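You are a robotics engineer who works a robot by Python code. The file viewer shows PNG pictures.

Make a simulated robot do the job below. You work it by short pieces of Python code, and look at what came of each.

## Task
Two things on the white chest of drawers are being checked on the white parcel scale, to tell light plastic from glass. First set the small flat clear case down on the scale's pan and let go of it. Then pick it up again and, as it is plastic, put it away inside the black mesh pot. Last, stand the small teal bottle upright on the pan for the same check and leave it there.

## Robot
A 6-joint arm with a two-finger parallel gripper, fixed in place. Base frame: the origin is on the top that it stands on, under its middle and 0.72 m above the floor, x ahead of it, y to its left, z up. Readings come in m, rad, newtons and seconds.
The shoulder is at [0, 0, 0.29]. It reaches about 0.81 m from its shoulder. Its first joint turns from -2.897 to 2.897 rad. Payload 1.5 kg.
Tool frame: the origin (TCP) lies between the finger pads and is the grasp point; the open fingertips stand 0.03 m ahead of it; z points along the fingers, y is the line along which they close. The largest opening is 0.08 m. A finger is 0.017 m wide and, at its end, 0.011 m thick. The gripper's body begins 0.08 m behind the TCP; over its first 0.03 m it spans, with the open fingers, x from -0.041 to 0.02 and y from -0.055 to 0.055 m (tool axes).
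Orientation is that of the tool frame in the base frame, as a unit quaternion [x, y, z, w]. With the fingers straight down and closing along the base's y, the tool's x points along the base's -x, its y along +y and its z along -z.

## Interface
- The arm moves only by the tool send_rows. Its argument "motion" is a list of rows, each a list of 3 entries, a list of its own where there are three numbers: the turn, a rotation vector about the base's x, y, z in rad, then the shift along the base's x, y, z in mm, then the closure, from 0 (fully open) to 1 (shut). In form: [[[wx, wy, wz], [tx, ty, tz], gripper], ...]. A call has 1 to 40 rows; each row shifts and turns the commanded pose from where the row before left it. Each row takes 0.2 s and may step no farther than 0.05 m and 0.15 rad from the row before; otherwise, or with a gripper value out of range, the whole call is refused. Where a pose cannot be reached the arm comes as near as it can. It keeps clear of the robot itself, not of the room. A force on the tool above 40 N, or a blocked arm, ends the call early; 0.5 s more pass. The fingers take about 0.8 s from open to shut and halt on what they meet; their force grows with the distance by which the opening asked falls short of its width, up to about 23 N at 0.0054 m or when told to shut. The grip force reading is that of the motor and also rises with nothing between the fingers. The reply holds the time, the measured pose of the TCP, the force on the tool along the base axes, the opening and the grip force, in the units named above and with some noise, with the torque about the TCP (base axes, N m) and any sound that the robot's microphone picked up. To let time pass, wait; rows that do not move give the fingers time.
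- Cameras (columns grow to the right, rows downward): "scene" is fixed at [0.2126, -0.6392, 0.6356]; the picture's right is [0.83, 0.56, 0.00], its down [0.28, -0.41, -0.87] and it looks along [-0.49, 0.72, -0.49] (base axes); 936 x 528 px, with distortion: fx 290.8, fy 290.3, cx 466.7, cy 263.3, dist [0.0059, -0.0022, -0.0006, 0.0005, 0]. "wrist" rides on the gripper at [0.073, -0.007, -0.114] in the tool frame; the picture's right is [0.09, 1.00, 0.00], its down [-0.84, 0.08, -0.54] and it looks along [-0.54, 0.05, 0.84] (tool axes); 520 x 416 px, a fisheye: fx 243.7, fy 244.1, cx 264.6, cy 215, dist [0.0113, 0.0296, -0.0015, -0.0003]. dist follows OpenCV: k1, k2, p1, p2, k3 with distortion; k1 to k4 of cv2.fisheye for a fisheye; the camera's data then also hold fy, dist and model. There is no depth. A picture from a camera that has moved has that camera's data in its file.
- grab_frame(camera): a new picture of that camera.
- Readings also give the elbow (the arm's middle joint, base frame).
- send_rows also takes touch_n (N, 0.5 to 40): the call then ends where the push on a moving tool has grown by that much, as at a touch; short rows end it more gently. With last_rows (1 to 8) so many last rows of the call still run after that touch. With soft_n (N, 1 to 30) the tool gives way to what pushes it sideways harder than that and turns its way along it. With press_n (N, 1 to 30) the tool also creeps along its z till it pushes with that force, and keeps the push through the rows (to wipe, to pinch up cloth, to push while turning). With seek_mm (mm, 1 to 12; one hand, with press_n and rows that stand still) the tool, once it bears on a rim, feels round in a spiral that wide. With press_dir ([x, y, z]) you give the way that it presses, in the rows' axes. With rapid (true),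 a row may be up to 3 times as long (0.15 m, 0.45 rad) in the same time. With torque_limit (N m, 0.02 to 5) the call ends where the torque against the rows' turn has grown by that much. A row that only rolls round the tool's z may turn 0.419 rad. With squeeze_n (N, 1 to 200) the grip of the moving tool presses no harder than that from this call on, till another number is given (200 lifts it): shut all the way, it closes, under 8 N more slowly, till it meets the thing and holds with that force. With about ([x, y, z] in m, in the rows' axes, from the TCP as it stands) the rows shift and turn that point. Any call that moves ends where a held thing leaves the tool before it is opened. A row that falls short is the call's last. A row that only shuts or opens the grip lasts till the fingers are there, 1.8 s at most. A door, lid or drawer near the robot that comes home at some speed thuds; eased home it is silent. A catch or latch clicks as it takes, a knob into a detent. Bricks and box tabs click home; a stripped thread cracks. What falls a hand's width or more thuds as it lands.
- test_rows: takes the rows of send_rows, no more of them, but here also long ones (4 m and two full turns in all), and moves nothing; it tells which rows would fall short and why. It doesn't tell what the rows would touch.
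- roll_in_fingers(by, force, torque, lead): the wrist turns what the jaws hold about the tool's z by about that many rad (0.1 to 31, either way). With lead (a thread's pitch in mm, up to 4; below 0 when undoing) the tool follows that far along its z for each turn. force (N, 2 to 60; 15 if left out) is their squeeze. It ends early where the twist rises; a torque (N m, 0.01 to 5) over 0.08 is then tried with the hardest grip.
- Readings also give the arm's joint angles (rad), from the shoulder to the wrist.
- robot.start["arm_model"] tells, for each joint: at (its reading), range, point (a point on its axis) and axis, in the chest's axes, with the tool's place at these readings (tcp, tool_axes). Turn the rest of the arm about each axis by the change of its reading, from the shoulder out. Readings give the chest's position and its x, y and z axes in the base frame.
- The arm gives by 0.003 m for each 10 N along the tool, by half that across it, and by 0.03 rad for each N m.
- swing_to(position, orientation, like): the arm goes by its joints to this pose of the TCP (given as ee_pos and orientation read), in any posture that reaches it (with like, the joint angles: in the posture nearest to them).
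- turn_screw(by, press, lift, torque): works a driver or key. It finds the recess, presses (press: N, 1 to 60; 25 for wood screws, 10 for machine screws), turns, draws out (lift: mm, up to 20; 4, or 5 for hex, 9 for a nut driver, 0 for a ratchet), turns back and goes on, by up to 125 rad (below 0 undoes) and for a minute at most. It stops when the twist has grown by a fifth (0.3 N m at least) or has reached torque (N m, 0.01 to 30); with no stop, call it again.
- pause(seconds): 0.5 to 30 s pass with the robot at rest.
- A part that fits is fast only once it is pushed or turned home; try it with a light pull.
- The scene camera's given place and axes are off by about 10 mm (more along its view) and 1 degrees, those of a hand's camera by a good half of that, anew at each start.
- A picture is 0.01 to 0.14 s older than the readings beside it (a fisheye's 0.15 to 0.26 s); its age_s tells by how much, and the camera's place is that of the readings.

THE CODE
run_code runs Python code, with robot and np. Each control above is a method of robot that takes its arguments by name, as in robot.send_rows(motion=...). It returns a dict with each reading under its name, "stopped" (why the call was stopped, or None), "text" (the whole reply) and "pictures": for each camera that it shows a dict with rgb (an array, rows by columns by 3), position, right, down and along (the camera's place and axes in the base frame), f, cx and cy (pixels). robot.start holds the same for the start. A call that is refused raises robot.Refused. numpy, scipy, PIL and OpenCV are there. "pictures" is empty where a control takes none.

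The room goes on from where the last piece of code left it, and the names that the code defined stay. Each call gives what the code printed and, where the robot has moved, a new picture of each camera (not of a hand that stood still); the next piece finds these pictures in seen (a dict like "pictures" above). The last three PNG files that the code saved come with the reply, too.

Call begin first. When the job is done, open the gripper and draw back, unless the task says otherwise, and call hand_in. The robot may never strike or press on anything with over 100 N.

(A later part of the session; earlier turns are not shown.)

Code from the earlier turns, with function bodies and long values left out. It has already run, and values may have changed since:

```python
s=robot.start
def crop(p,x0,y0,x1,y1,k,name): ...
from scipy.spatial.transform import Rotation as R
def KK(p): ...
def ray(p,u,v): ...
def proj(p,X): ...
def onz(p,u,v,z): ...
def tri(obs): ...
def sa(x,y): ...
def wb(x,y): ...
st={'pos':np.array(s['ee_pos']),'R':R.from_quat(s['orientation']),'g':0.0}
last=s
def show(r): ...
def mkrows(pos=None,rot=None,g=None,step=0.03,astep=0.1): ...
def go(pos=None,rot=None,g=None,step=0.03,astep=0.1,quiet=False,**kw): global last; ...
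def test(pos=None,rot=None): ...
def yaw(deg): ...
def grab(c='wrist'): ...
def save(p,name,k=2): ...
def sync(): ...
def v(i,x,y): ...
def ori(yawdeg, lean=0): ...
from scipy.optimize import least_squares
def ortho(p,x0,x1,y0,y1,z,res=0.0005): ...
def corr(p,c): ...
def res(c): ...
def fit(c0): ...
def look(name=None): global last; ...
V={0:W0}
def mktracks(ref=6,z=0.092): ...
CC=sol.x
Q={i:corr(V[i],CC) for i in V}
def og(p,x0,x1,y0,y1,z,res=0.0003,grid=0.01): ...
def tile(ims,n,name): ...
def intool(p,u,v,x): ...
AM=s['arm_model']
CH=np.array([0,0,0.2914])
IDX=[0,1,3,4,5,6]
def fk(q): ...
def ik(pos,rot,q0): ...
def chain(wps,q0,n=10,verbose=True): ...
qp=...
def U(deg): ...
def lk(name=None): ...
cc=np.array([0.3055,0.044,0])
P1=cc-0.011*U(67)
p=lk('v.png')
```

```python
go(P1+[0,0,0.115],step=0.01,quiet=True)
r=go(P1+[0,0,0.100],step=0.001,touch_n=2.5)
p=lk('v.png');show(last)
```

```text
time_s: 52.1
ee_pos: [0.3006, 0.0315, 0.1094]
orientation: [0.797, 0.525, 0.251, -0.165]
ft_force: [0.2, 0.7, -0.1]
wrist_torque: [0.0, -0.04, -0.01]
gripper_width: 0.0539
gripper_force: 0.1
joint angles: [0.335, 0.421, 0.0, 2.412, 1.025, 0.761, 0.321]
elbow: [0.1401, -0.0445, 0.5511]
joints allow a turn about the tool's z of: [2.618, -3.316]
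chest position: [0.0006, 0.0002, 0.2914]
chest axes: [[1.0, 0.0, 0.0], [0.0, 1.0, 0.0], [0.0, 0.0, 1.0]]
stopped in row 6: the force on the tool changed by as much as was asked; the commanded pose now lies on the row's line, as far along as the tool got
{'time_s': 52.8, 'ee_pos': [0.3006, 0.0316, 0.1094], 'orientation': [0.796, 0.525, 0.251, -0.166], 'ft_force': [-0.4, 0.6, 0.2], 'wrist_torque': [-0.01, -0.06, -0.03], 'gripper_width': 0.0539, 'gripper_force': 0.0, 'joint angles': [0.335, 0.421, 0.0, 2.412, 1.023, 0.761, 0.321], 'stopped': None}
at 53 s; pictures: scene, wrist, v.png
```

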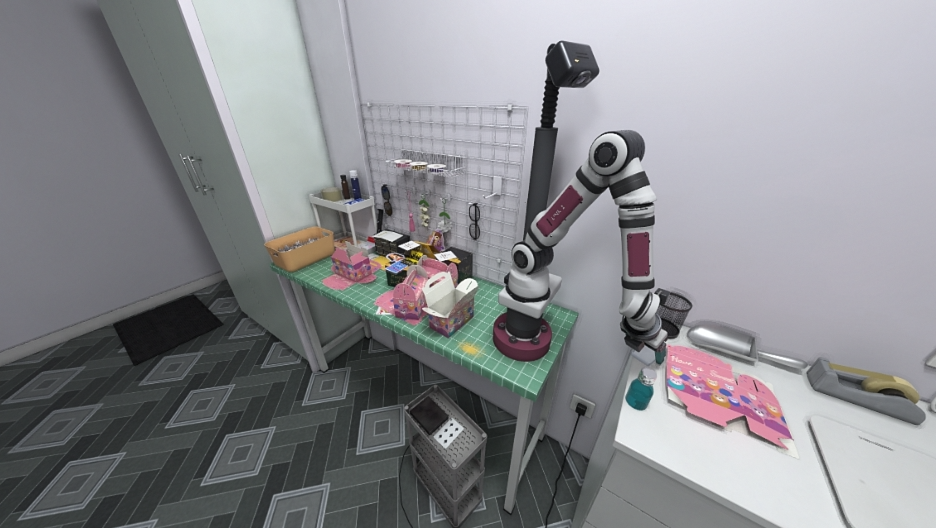

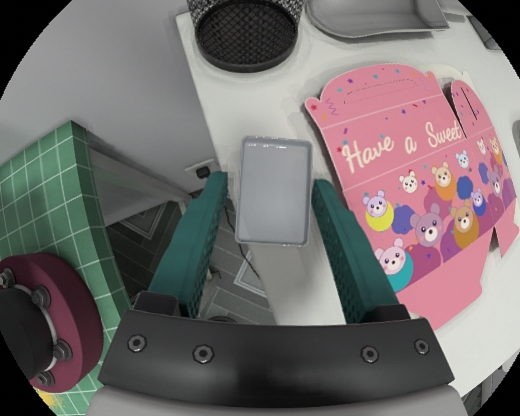

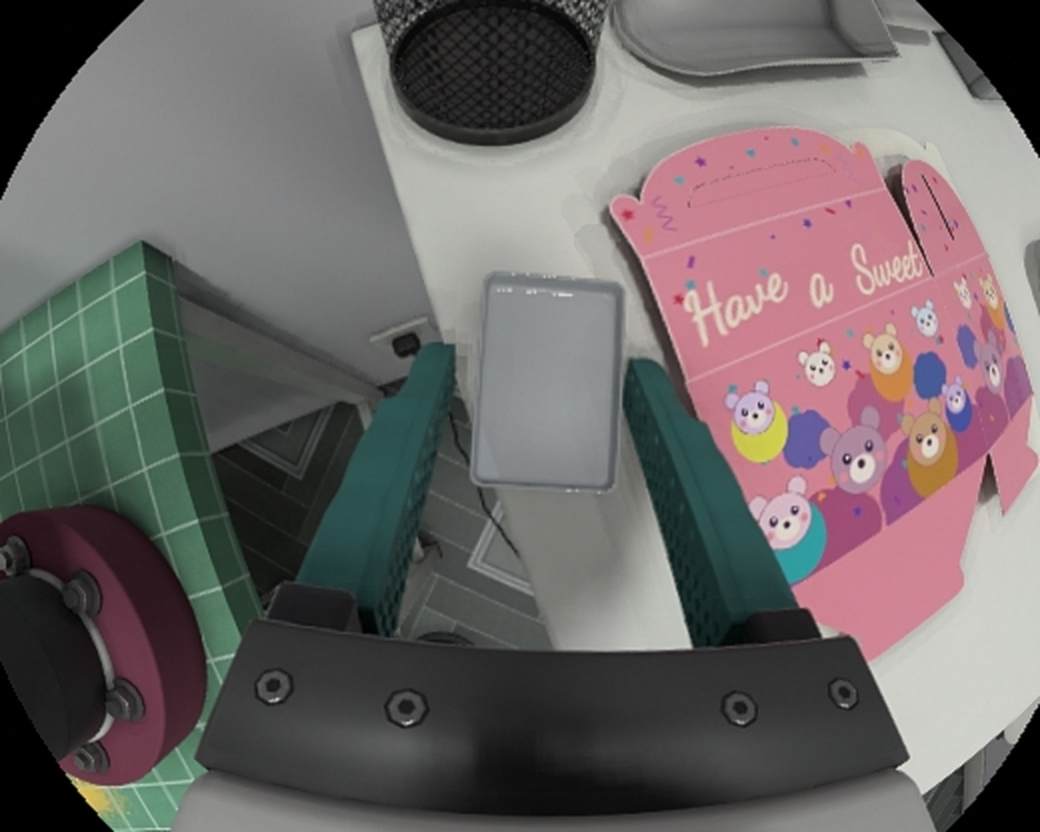

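```python
P1=np.array([0.3006,0.0316,0])+0.0025*U(-23)
go(P1+[0,0,0.112],ori(-113,-35),quiet=True)
r=go(P1+[0,0,0.102],step=0.0005,touch_n=4)
show(robot.pause(seconds=0.6))
```

```text
time_s: 55.4
ee_pos: [0.303, 0.031, 0.1096]
orientation: [0.795, 0.526, 0.251, -0.166]
ft_force: [-0.4, -0.7, 1.1]
wrist_torque: [-0.04, -0.06, -0.01]
gripper_width: 0.0539
gripper_force: 0.0
joint angles: [0.337, 0.428, 0.0, 2.402, 1.009, 0.768, 0.326]
elbow: [0.1448, -0.0488, 0.5511]
joints allow a turn about the tool's z of: [2.618, -3.316]
chest position: [0.0006, 0.0002, 0.2914]
chest axes: [[1.0, 0.0, 0.0], [0.0, 1.0, 0.0], [0.0, 0.0, 1.0]]
stopped in row 8: the force on the tool changed by as much as was asked; the commanded pose now lies on the row's line, as far along as the tool got
{'time_s': 56.0, 'ee_pos': [0.3031, 0.031, 0.1096], 'orientation': [0.795, 0.526, 0.251, -0.166], 'ft_force': [0.6, -0.4, -0.4], 'wrist_torque': [-0.03, 0.02, -0.03], 'gripper_width': 0.0539, 'gripper_force': 0.1, 'joint angles': [0.337, 0.428, 0.0, 2.402, 1.009, 0.768, 0.326], 'stopped': None}
at 56 s; pictures: scene, wrist
```

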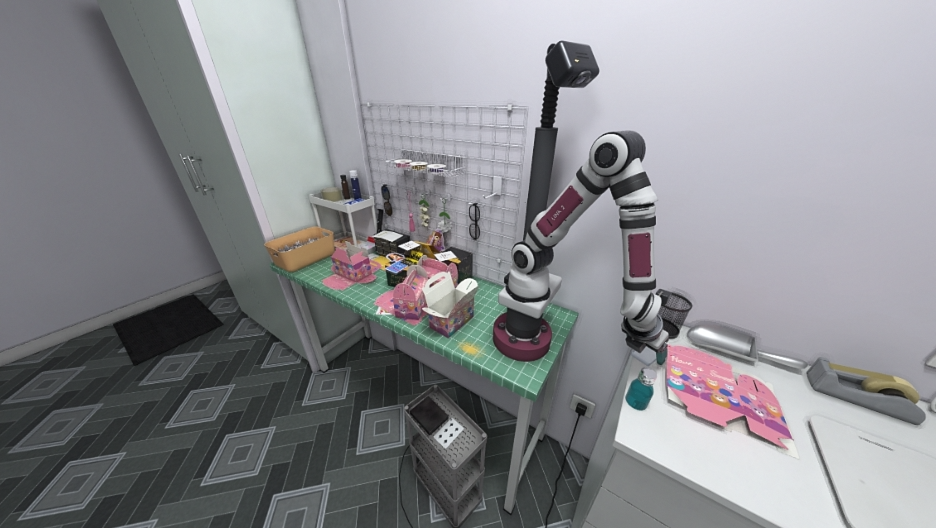

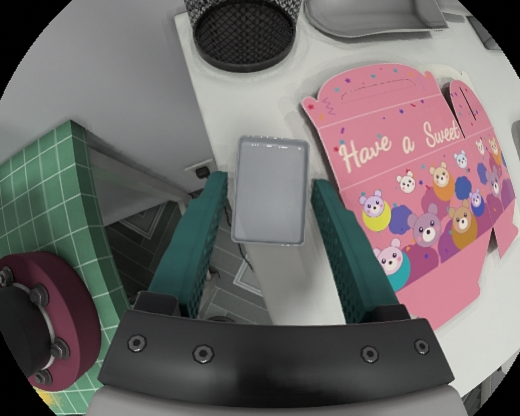

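```python
go(st['pos']+[0,0,0.0008],quiet=True)
r=go(g=1.0,squeeze_n=10)
show(robot.pause(seconds=0.6))
go(st['pos']+[0,0,0.04],step=0.008)
p=lk('v.png');show(last)
```

```text
{'time_s': 57.4, 'ee_pos': [0.3023, 0.0309, 0.1103], 'orientation': [0.795, 0.527, 0.251, -0.167], 'ft_force': [0.9, -0.6, 0.0], 'wrist_torque': [0.02, -0.01, 0.01], 'gripper_width': 0.0457, 'gripper_force': 9.2, 'joint angles': [0.337, 0.422, 0.0, 2.402, 1.005, 0.768, 0.332], 'stopped': None}
{'time_s': 58.0, 'ee_pos': [0.3023, 0.0309, 0.1103], 'orientation': [0.795, 0.527, 0.251, -0.167], 'ft_force': [0.1, 0.2, 0.3], 'wrist_torque': [-0.01, -0.01, -0.01], 'gripper_width': 0.0455, 'gripper_force': 9.2, 'joint angles': [0.337, 0.422, 0.0, 2.402, 1.005, 0.768, 0.332], 'stopped': None}
{'time_s': 59.6, 'ee_pos': [0.3032, 0.0311, 0.1515], 'orientation': [0.795, 0.527, 0.251, -0.166], 'ft_force': [0.4, -0.8, -0.3], 'wrist_torque': [-0.01, -0.02, -0.01], 'gripper_width': 0.0455, 'gripper_force': 8.8, 'joint angles': [0.337, 0.279, 0.0, 2.384, 0.808, 0.852, 0.534], 'stopped': None}
{'time_s': 60.3, 'ee_pos': [0.3032, 0.0311, 0.1513], 'orientation': [0.795, 0.527, 0.251, -0.166], 'ft_force': [0.2, -0.6, 0.9], 'wrist_torque': [-0.01, 0.03, 0.01], 'gripper_width': 0.0455, 'gripper_force': 9.2, 'joint angles': [0.337, 0.281, 0.0, 2.384, 0.81, 0.852, 0.532], 'stopped': None}
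at 60 s; pictures: scene, wrist, v.png
```

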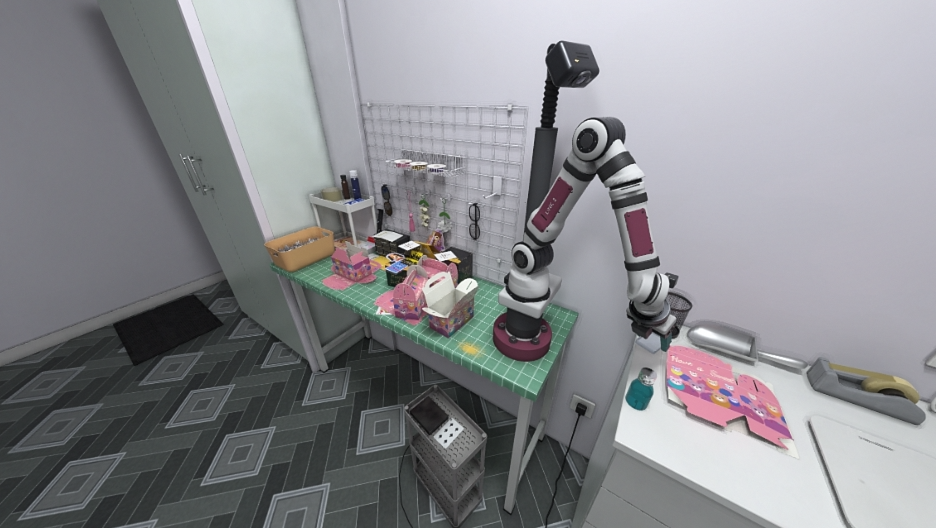

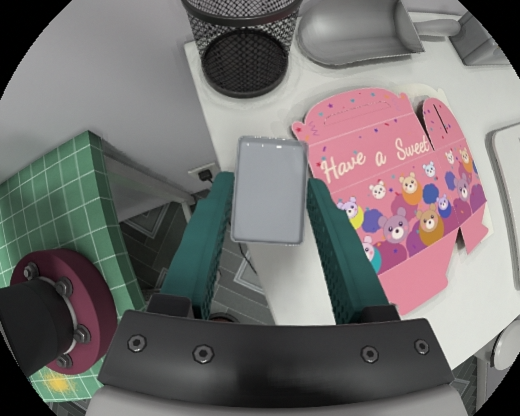

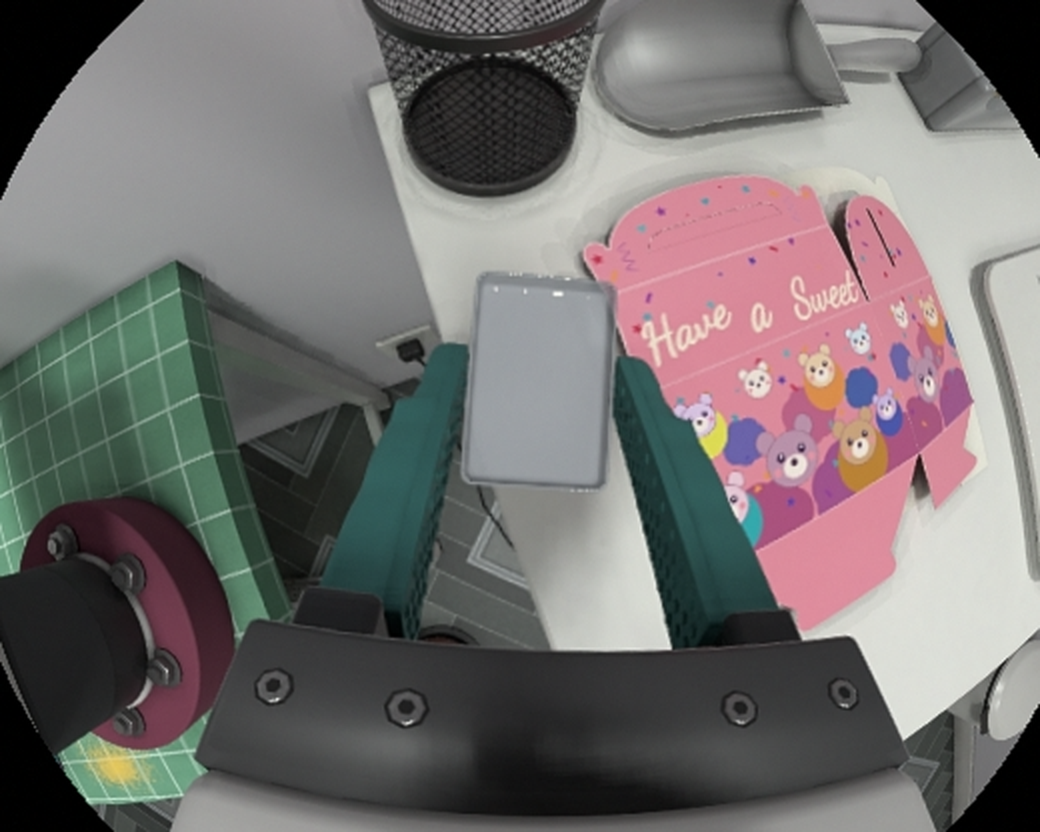

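```python
go(st['pos']+[0.01,-0.005,0.04],step=0.015,quiet=True)
C2=np.array([0.66,-0.065,0]);HD=20;P2=C2-0.011*U(HD)
test(P2+[0,0,0.17],ori(HD-180,-35))
go([0.50,-0.04,0.19],ori(HD-180,-35),step=0.02,astep=0.08,quiet=True)
V[20]=look('v0.png')
go(P2+[0,0,0.17],step=0.015,quiet=True)
V[21]=look('v.png');show(last)
for i in(20,21):Q[i]=corr(V[i],CC)
tile([og(Q[i],0.55,0.80,-0.22,0.08,0.10,0.0005) for i in (20,21)],2,'a.png')
```

```text
every row is in reach
{'time_s': 67.9, 'ee_pos': [0.6476, -0.0699, 0.1716], 'orientation': [0.938, 0.168, 0.299, -0.053], 'ft_force': [0.4, 0.1, 0.3], 'wrist_torque': [-0.01, 0.0, -0.01], 'gripper_width': 0.0455, 'gripper_force': 9.1, 'joint angles': [0.215, 0.99, 0.0, 0.96, 0.272, 0.833, 2.061], 'stopped': None}
at 68 s; pictures: scene, wrist, v0.png, v.png, a.png
```

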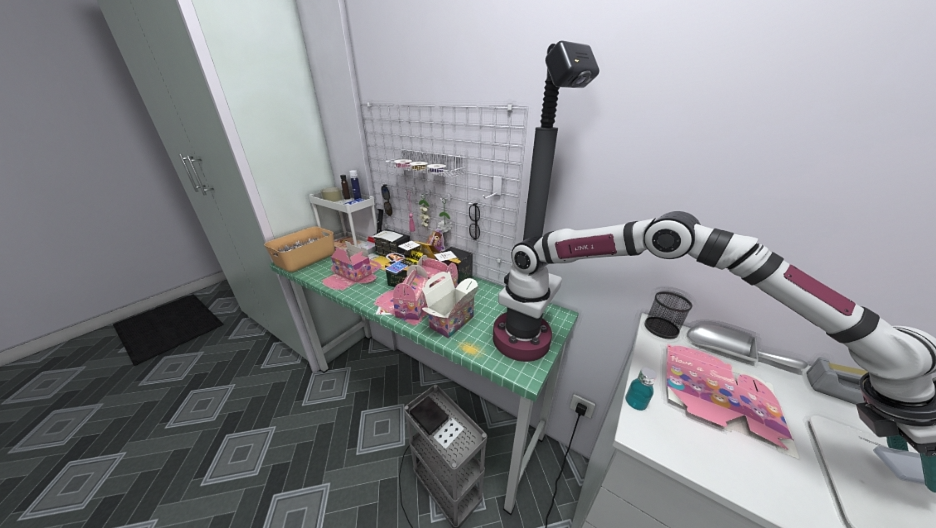

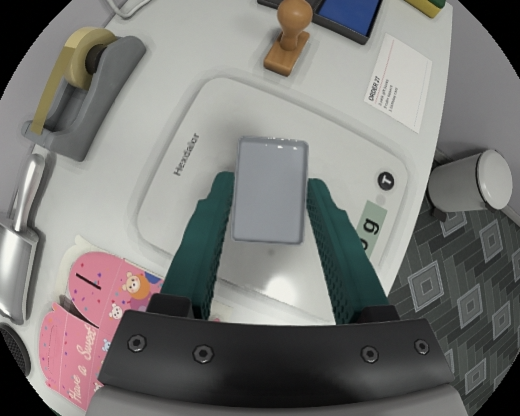

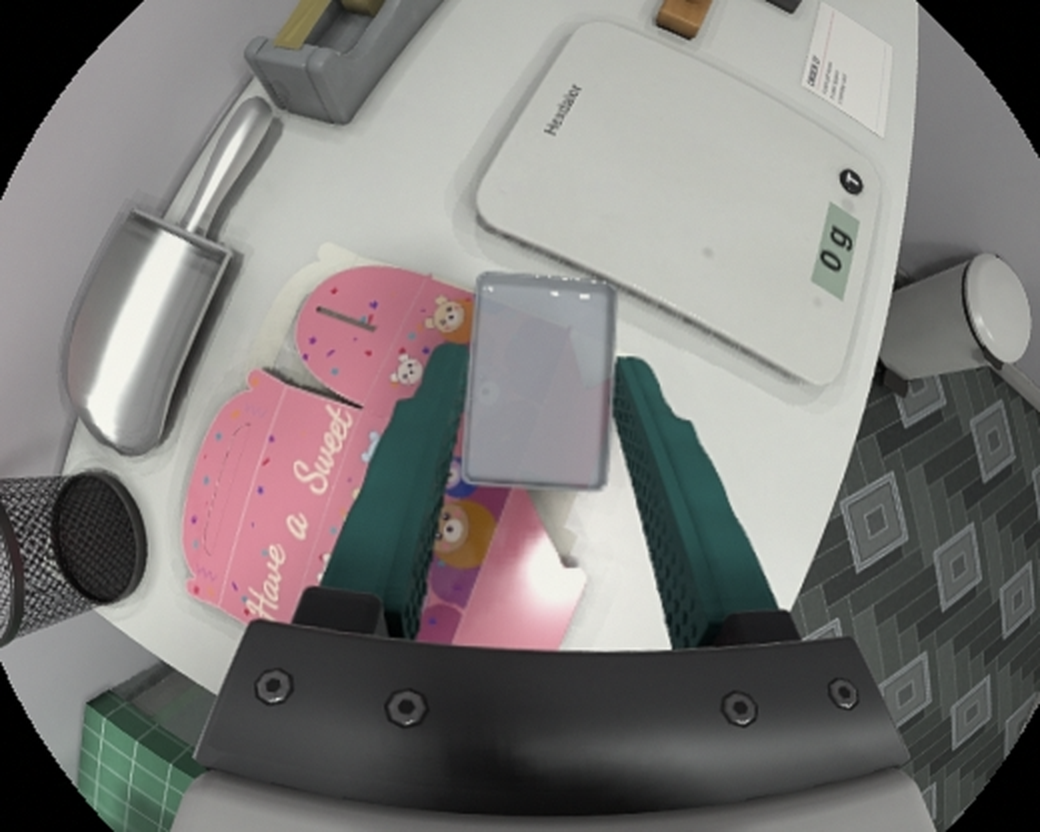

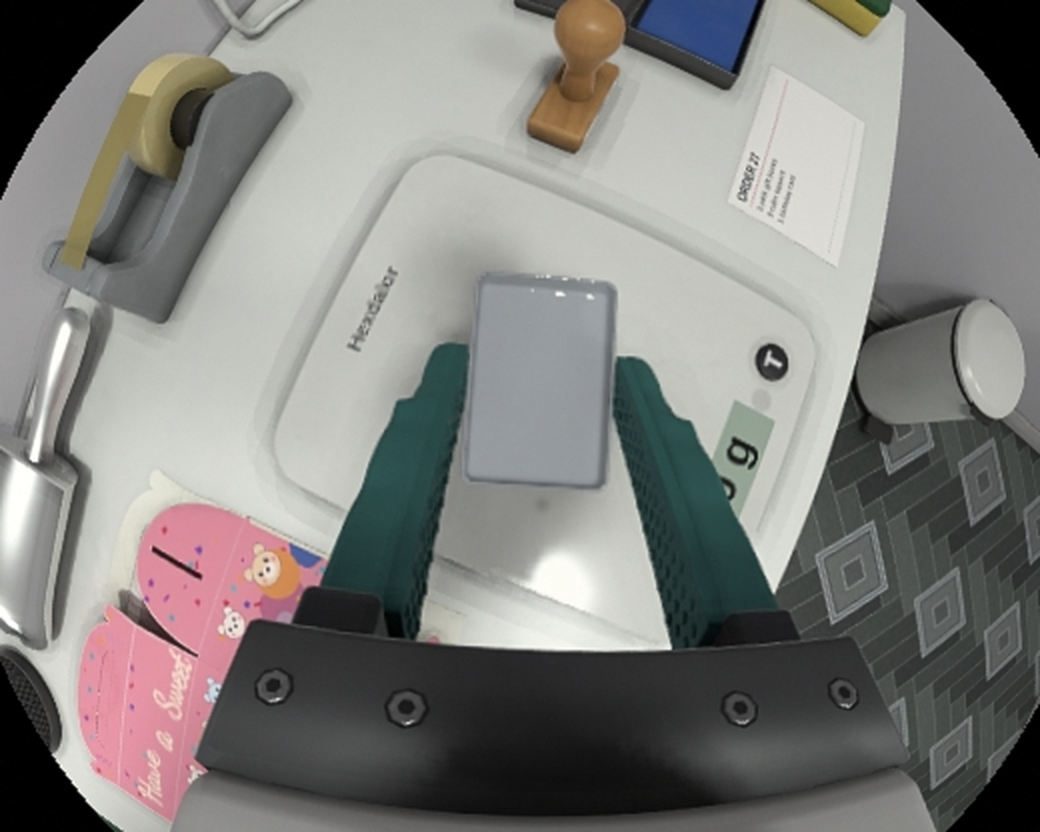

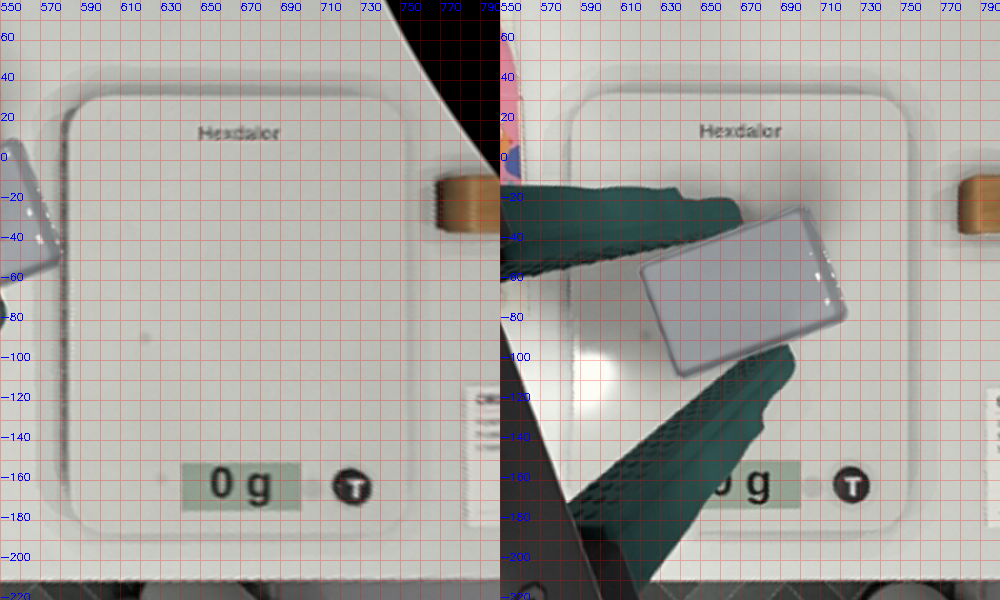

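```python
C2=np.array([0.665,-0.063,0]);P2=C2-0.011*U(HD)
go(P2+[0,0,0.138],step=0.008,quiet=True)
r=go(P2+[0,0,0.122],step=0.0005,touch_n=2.5)
p=lk('v.png');show(last)
```

```text
time_s: 74.6
ee_pos: [0.6539, -0.0663, 0.129]
orientation: [0.938, 0.167, 0.298, -0.053]
ft_force: [0.2, 0.7, 1.7]
wrist_torque: [0.04, -0.01, 0.02]
gripper_width: 0.0455
gripper_force: 8.8
joint angles: [0.206, 1.073, 0.0, 0.946, 0.332, 0.756, 2.039]
elbow: [0.2707, -0.056, 0.407]
joints allow a turn about the tool's z of: [0.873, -5.061]
chest position: [0.0006, 0.0002, 0.2914]
chest axes: [[1.0, 0.0, 0.0], [0.0, 1.0, 0.0], [0.0, 0.0, 1.0]]
stopped in row 24: the force on the tool changed by as much as was asked; the commanded pose now lies on the row's line, as far along as the tool got
{'time_s': 75.3, 'ee_pos': [0.6539, -0.0663, 0.129], 'orientation': [0.938, 0.168, 0.299, -0.053], 'ft_force': [0.3, 0.1, 0.4], 'wrist_torque': [0.01, 0.02, -0.01], 'gripper_width': 0.0455, 'gripper_force': 8.2, 'joint angles': [0.206, 1.073, 0.0, 0.946, 0.332, 0.756, 2.039], 'stopped': None}
at 75 s; pictures: scene, wrist, v.png
```

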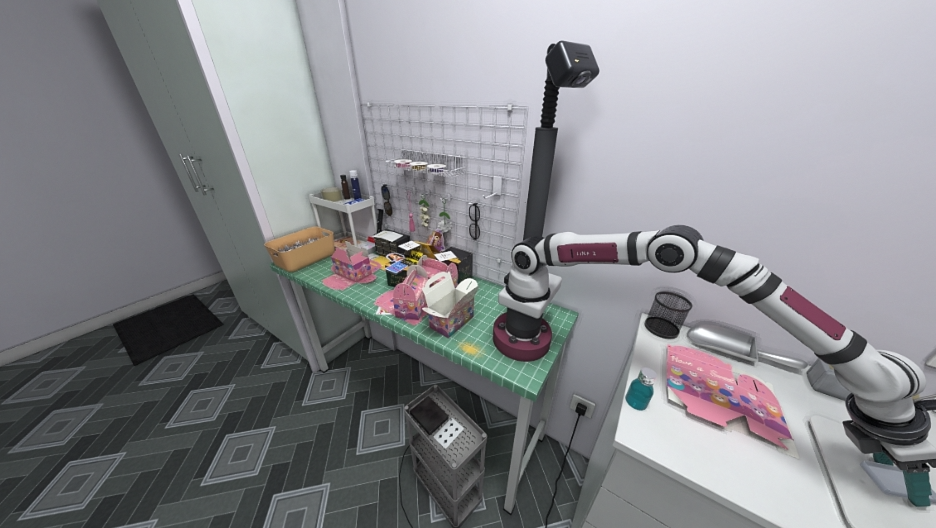

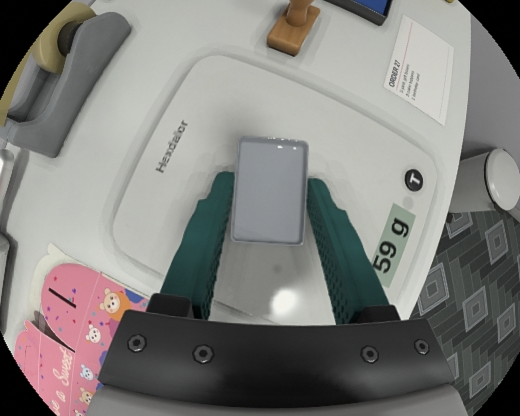

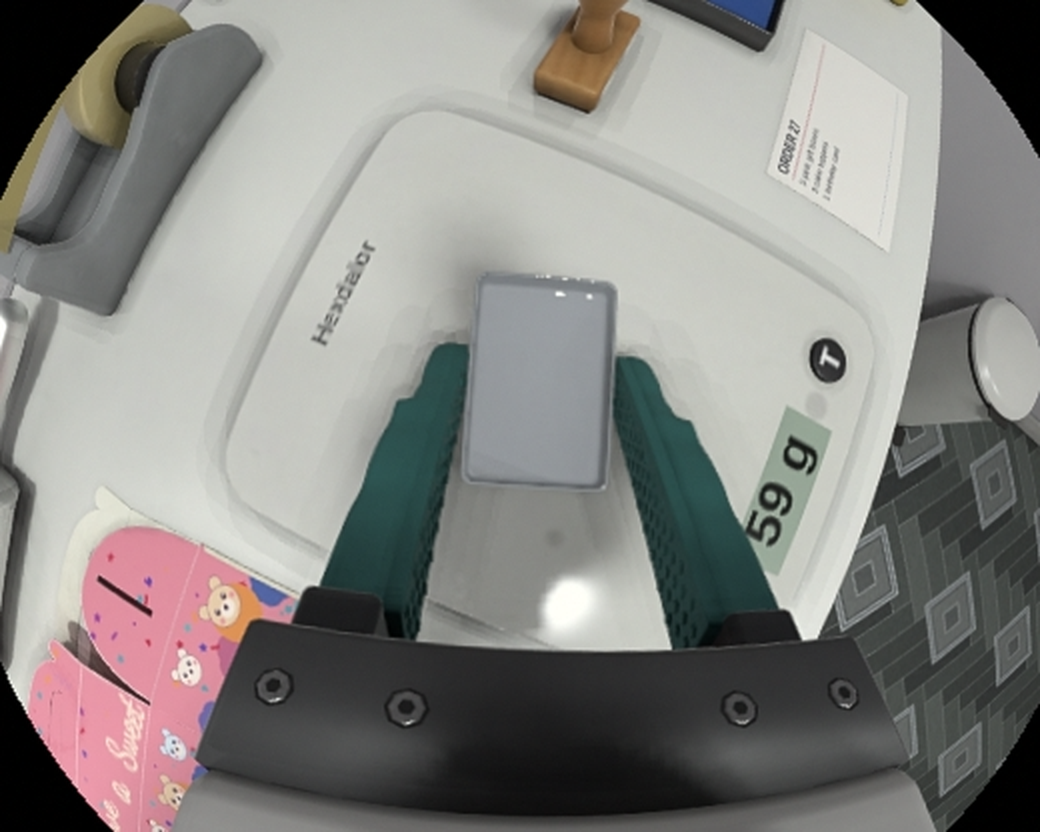

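```python
go(st['pos']+[0,0,0.0004],quiet=True)
go(g=0.38); show(robot.pause(seconds=0.6))
go(st['pos']+[0,0,0.0006],g=0.15); robot.pause(seconds=0.5)
go(st['pos']+[0,0,0.06],step=0.012,quiet=True)
robot.pause(seconds=3)
V[22]=look('v.png');Q[22]=corr(V[22],CC);show(last)
tile([og(Q[22],0.60,0.73,-0.125,0.0,0.108,0.0002)],1,'a.png')
```

```text
{'time_s': 76.3, 'ee_pos': [0.6539, -0.0664, 0.1289], 'orientation': [0.938, 0.168, 0.299, -0.053], 'ft_force': [-0.4, 0.7, 0.2], 'wrist_torque': [0.0, -0.01, -0.02], 'gripper_width': 0.0496, 'gripper_force': 0.1, 'joint angles': [0.206, 1.073, 0.0, 0.946, 0.332, 0.756, 2.039], 'stopped': None}
{'time_s': 76.9, 'ee_pos': [0.6539, -0.0664, 0.1289], 'orientation': [0.938, 0.168, 0.299, -0.053], 'ft_force': [-0.4, -0.5, 0.3], 'wrist_torque': [-0.01, 0.0, 0.04], 'gripper_width': 0.0496, 'gripper_force': 0.1, 'joint angles': [0.206, 1.073, 0.0, 0.946, 0.332, 0.754, 2.039], 'stopped': None}
{'time_s': 77.5, 'ee_pos': [0.6531, -0.0681, 0.1298], 'orientation': [0.938, 0.167, 0.298, -0.052], 'ft_force': [-0.1, 0.1, 0.4], 'wrist_torque': [-0.01, 0.01, 0.02], 'gripper_width': 0.0677, 'gripper_force': 0.0, 'joint angles': [0.208, 1.075, 0.0, 0.939, 0.328, 0.761, 2.04], 'stopped': None}
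{'time_s': 83.1, 'ee_pos': [0.6538, -0.0666, 0.1889], 'orientation': [0.938, 0.168, 0.299, -0.052], 'ft_force': [0.7, 0.8, 0.9], 'wrist_torque': [0.01, -0.01, 0.01], 'gripper_width': 0.0677, 'gripper_force': 0.1, 'joint angles': [0.206, 0.991, 0.0, 0.892, 0.216, 0.899, 2.096], 'stopped': None}
at 83 s; pictures: scene, wrist, v.png, a.png
```

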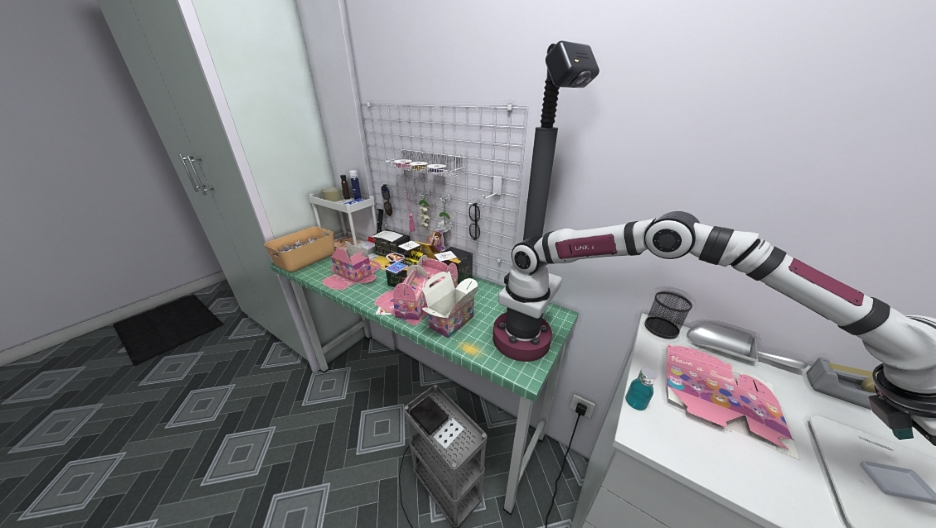

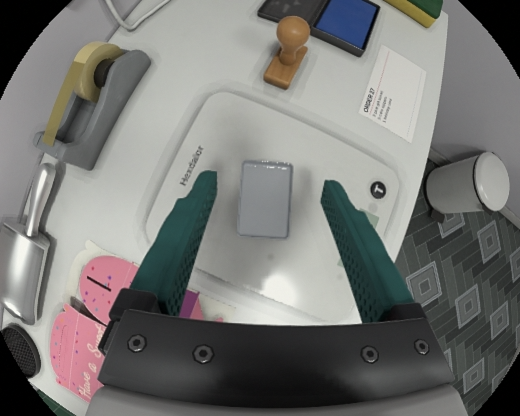

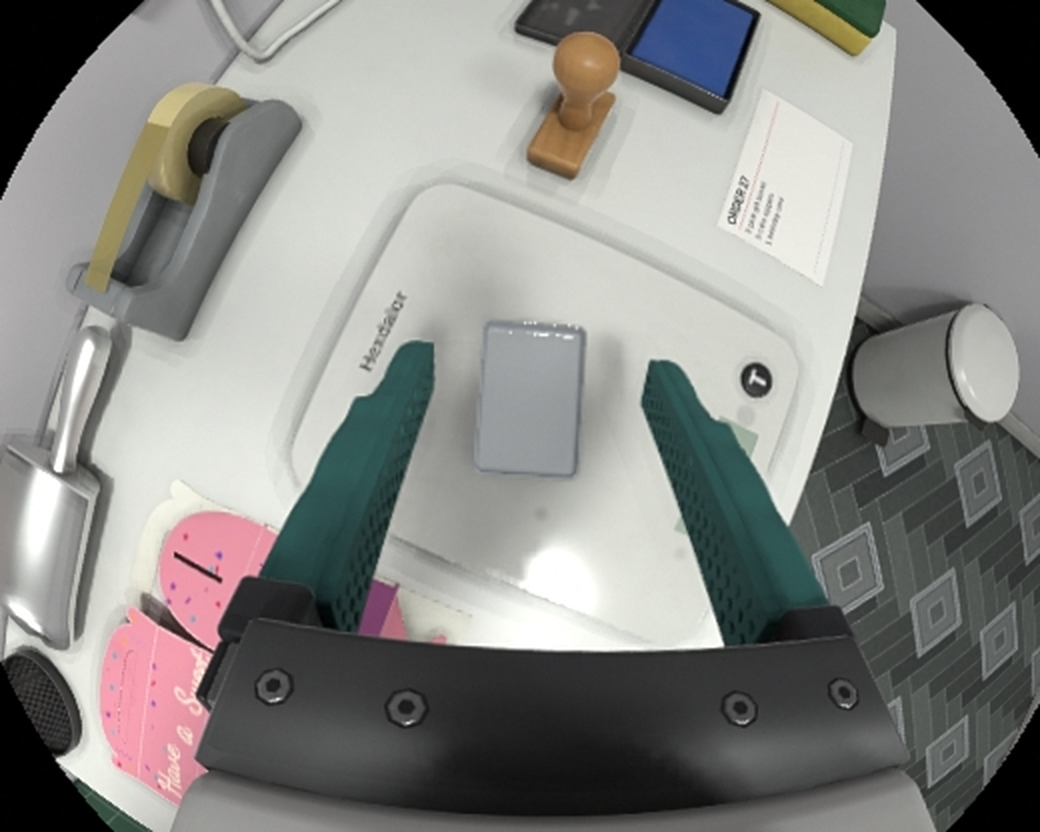

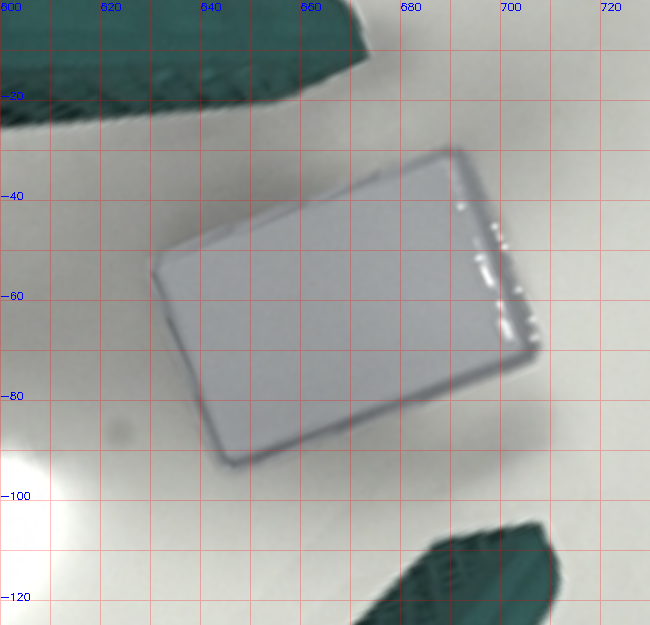

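```python
C2=np.array([0.667,-0.0615,0]);HD=19.7;P3=C2-0.042*U(HD)
go(P3+[-0.04,-0.015,0.18],ori(HD-180,-60),g=0.22,step=0.012,astep=0.05,quiet=True)
V[23]=look('v0.png');Q[23]=corr(V[23],CC);show(last)
go(P3+[0,0,0.145],step=0.012,quiet=True)
V[24]=look('v.png');Q[24]=corr(V[24],CC);show(last)
tile([og(Q[i],0.60,0.73,-0.125,0.0,0.108,0.00025) for i in (23,24)],2,'a.png')
```

```text
{'time_s': 86.0, 'ee_pos': [0.5878, -0.0911, 0.1806], 'orientation': [0.854, 0.146, 0.492, -0.085], 'ft_force': [0.4, 0.4, 0.0], 'wrist_torque': [0.02, 0.02, -0.01], 'gripper_width': 0.0622, 'gripper_force': 0.1, 'joint angles': [0.368, 0.761, 0.0, 1.674, 1.677, 0.731, 0.614], 'stopped': None}
{'time_s': 88.1, 'ee_pos': [0.6264, -0.0755, 0.1432], 'orientation': [0.854, 0.146, 0.492, -0.085], 'ft_force': [-0.2, 0.4, 0.9], 'wrist_torque': [0.0, 0.05, -0.02], 'gripper_width': 0.0622, 'gripper_force': 0.1, 'joint angles': [0.305, 0.925, 0.0, 1.492, 1.731, 0.679, 0.639], 'stopped': None}
at 88 s; pictures: scene, wrist, v0.png, v.png, a.png
```

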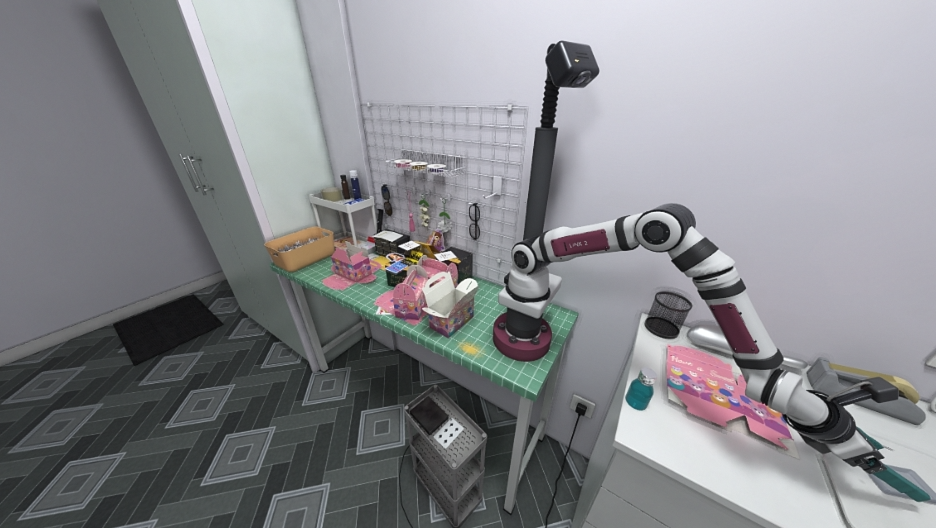

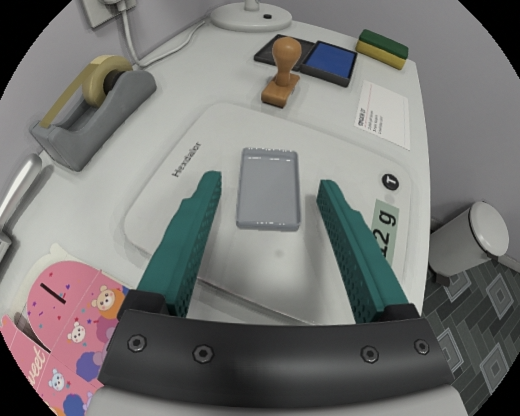

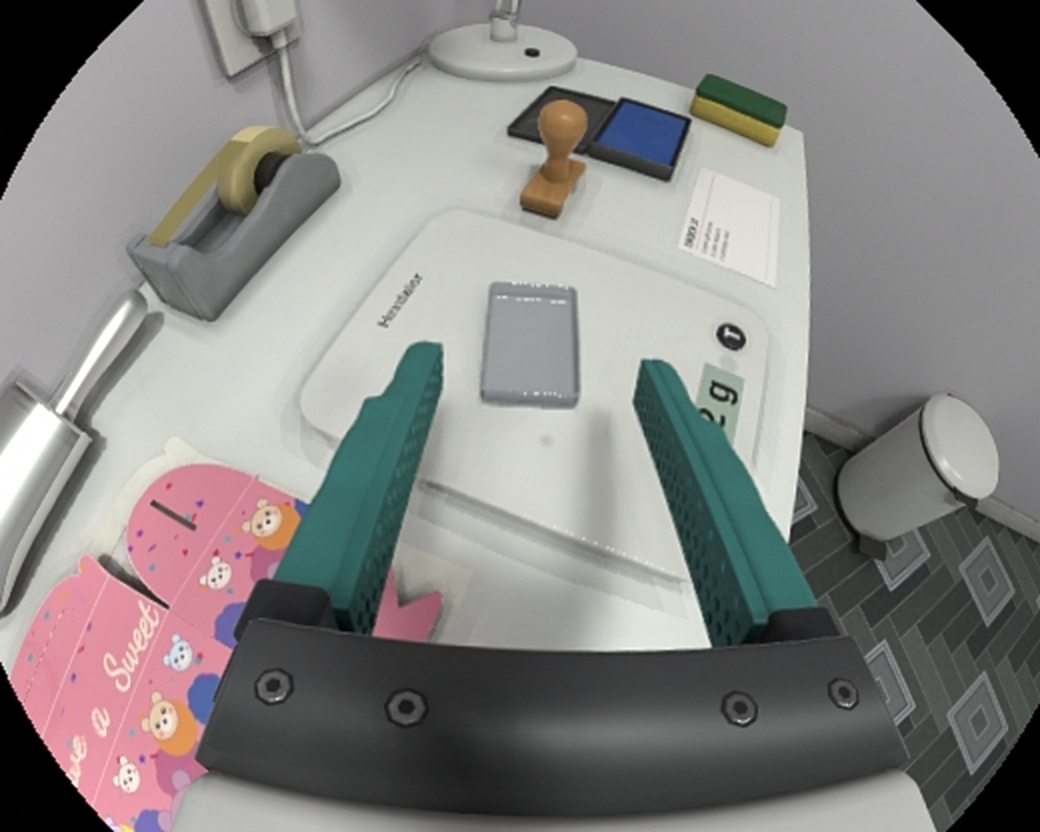

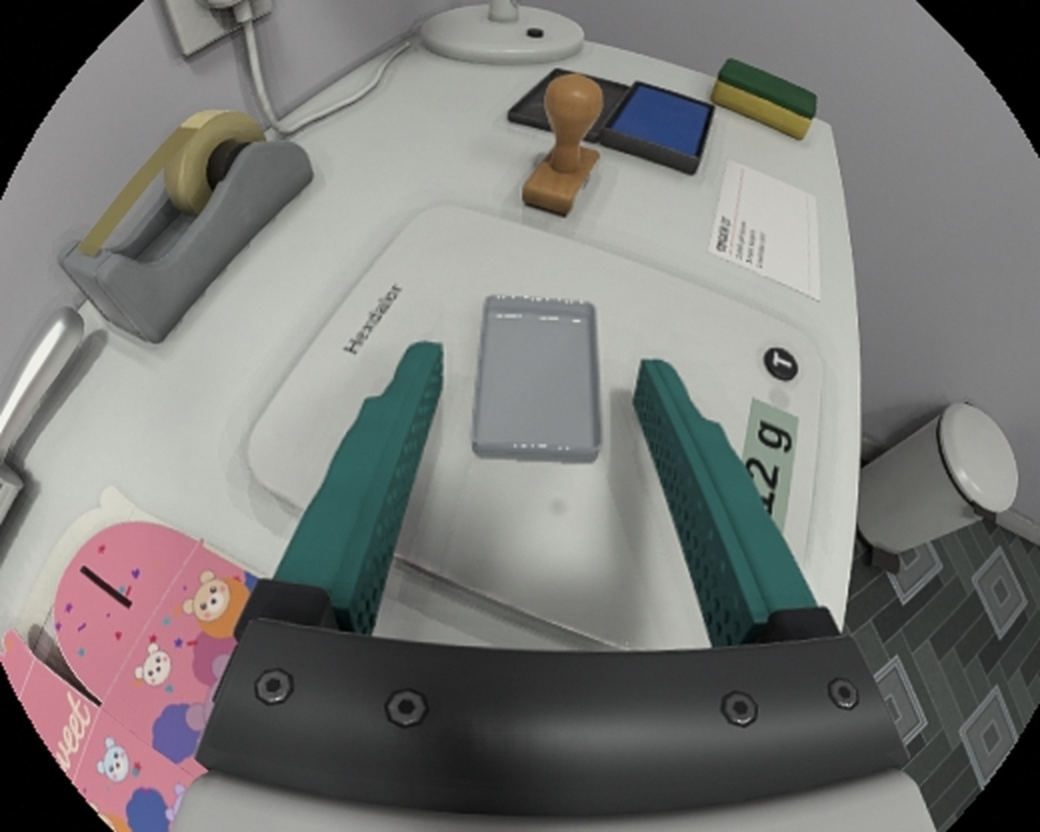

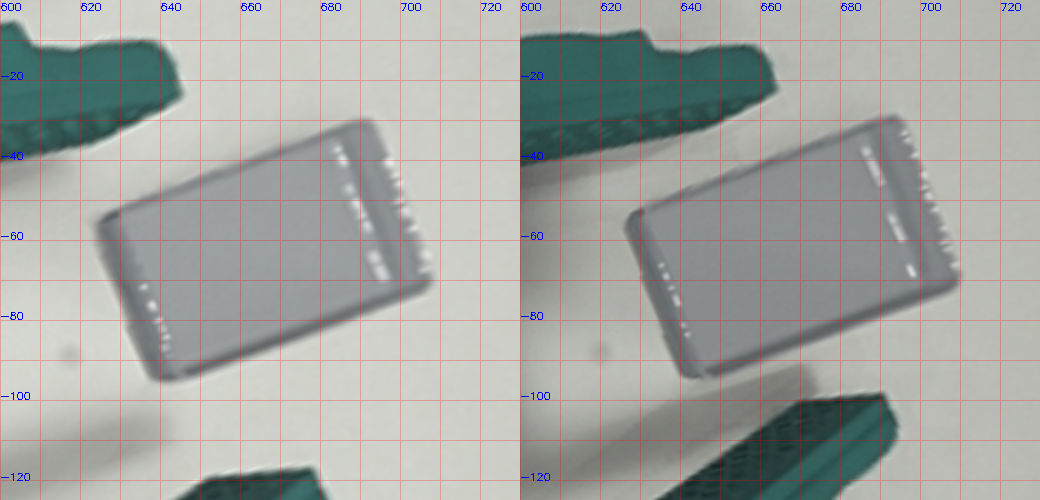

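```python
P3=C2-0.040*U(HD)
go(P3+[0,0,0.129],step=0.008,quiet=True)
r=go(P3+[0,0,0.115],step=0.0005,touch_n=2.5)
p=lk('v.png');show(last)
```

```text
time_s: 93.3
ee_pos: [0.6302, -0.0759, 0.1201]
orientation: [0.854, 0.147, 0.492, -0.086]
ft_force: [-0.3, 0.5, 0.2]
wrist_torque: [-0.02, 0.02, 0.01]
gripper_width: 0.0622
gripper_force: 0.1
joint angles: [0.305, 0.984, 0.0, 1.468, 1.782, 0.693, 0.569]
elbow: [0.2518, -0.0802, 0.4329]
joints allow a turn about the tool's z of: [2.443, -3.491]
chest position: [0.0006, 0.0002, 0.2914]
chest axes: [[1.0, 0.0, 0.0], [0.0, 1.0, 0.0], [0.0, 0.0, 1.0]]
stopped in row 19: the force on the tool changed by as much as was asked; the commanded pose now lies on the row's line, as far along as the tool got
{'time_s': 94.0, 'ee_pos': [0.6302, -0.0759, 0.1201], 'orientation': [0.854, 0.146, 0.492, -0.085], 'ft_force': [0.2, -0.3, 0.8], 'wrist_torque': [0.01, 0.0, -0.02], 'gripper_width': 0.0622, 'gripper_force': 0.1, 'joint angles': [0.305, 0.984, 0.0, 1.468, 1.782, 0.693, 0.571], 'stopped': None}
at 94 s; pictures: scene, wrist, v.png
```

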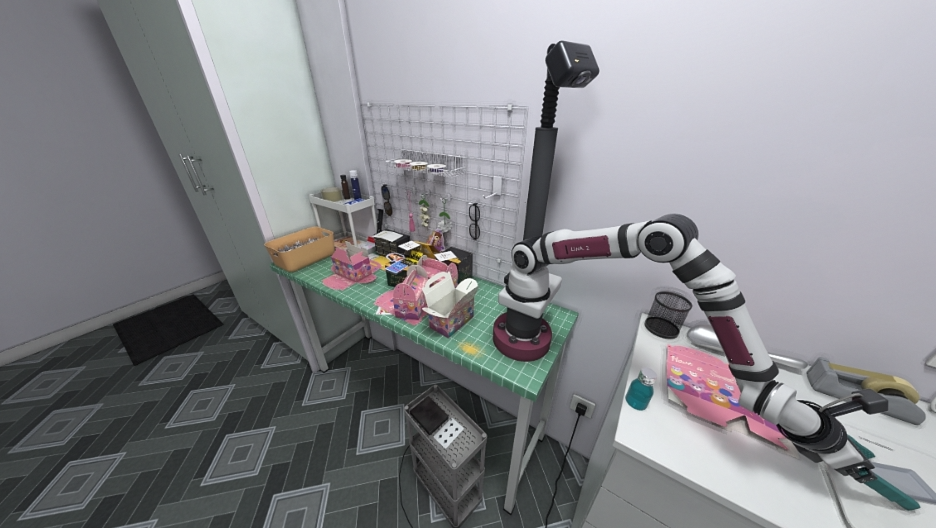

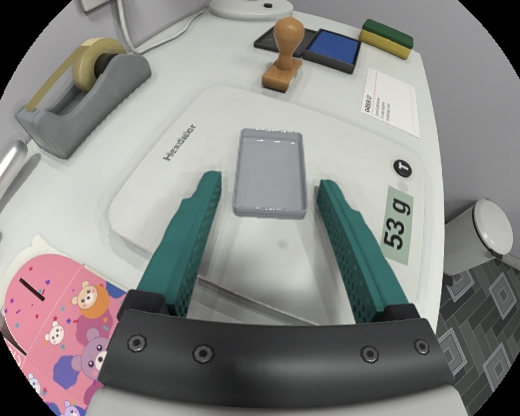

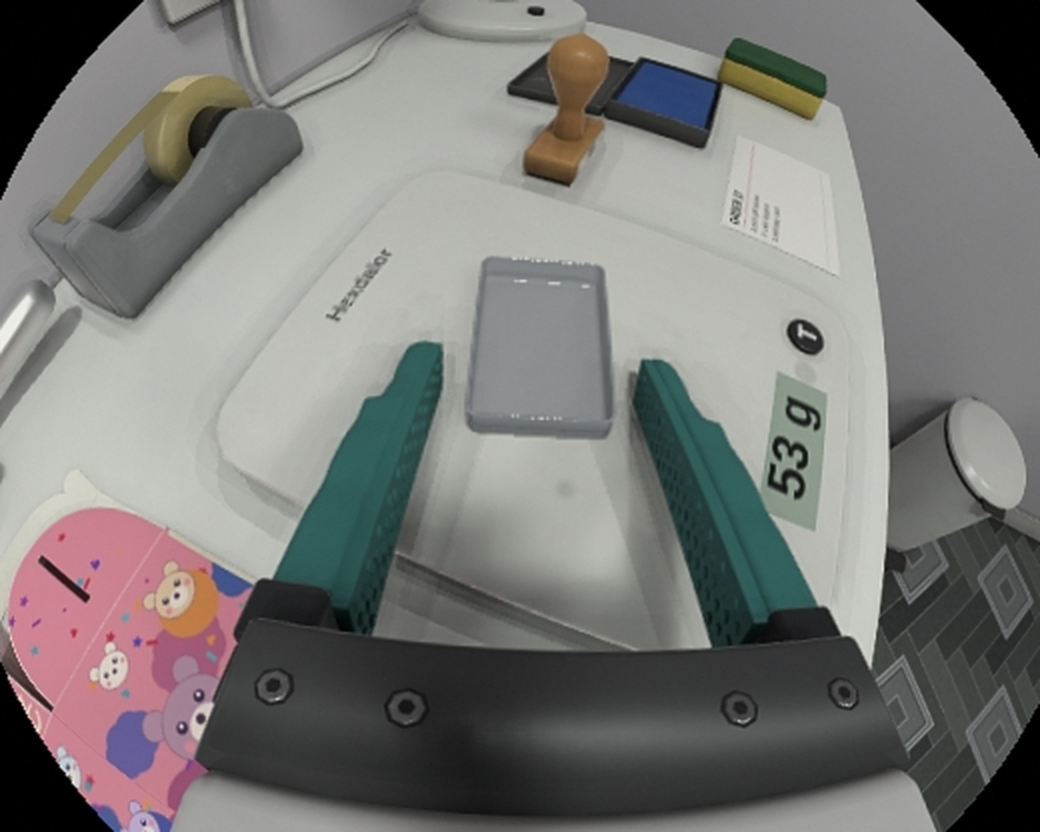

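```python
go(st['pos']+[0,0,0.0007],quiet=True)
r=go(g=1.0,squeeze_n=12)
p=lk('v0.png');show(last)
go(st['pos']+[0,0,0.04],step=0.008)
p=lk('v.png');show(last)
```

```text
{'time_s': 95.9, 'ee_pos': [0.63, -0.0755, 0.1221], 'orientation': [0.854, 0.146, 0.492, -0.085], 'ft_force': [0.0, 0.2, 0.3], 'wrist_torque': [-0.01, -0.01, 0.0], 'gripper_width': 0.0456, 'gripper_force': 11.0, 'joint angles': [0.305, 0.983, 0.0, 1.47, 1.78, 0.693, 0.574], 'stopped': None}
{'time_s': 96.6, 'ee_pos': [0.63, -0.0755, 0.1221], 'orientation': [0.854, 0.146, 0.492, -0.085], 'ft_force': [-1.2, 0.6, -0.1], 'wrist_torque': [-0.01, 0.03, 0.04], 'gripper_width': 0.0456, 'gripper_force': 11.4, 'joint angles': [0.305, 0.983, 0.0, 1.468, 1.78, 0.693, 0.574], 'stopped': None}
{'time_s': 98.1, 'ee_pos': [0.6295, -0.0751, 0.1608], 'orientation': [0.854, 0.146, 0.492, -0.085], 'ft_force': [-0.3, 0.6, -0.5], 'wrist_torque': [-0.02, 0.0, 0.0], 'gripper_width': 0.0456, 'gripper_force': 11.1, 'joint angles': [0.305, 0.888, 0.0, 1.487, 1.679, 0.663, 0.712], 'stopped': None}
{'time_s': 98.8, 'ee_pos': [0.6295, -0.0751, 0.1603], 'orientation': [0.854, 0.146, 0.492, -0.085], 'ft_force': [-0.1, 0.1, -0.8], 'wrist_torque': [0.0, 0.03, 0.01], 'gripper_width': 0.0456, 'gripper_force': 11.2, 'joint angles': [0.305, 0.89, 0.0, 1.487, 1.681, 0.663, 0.71], 'stopped': None}
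at 99 s; pictures: scene, wrist, v0.png, v.png
```

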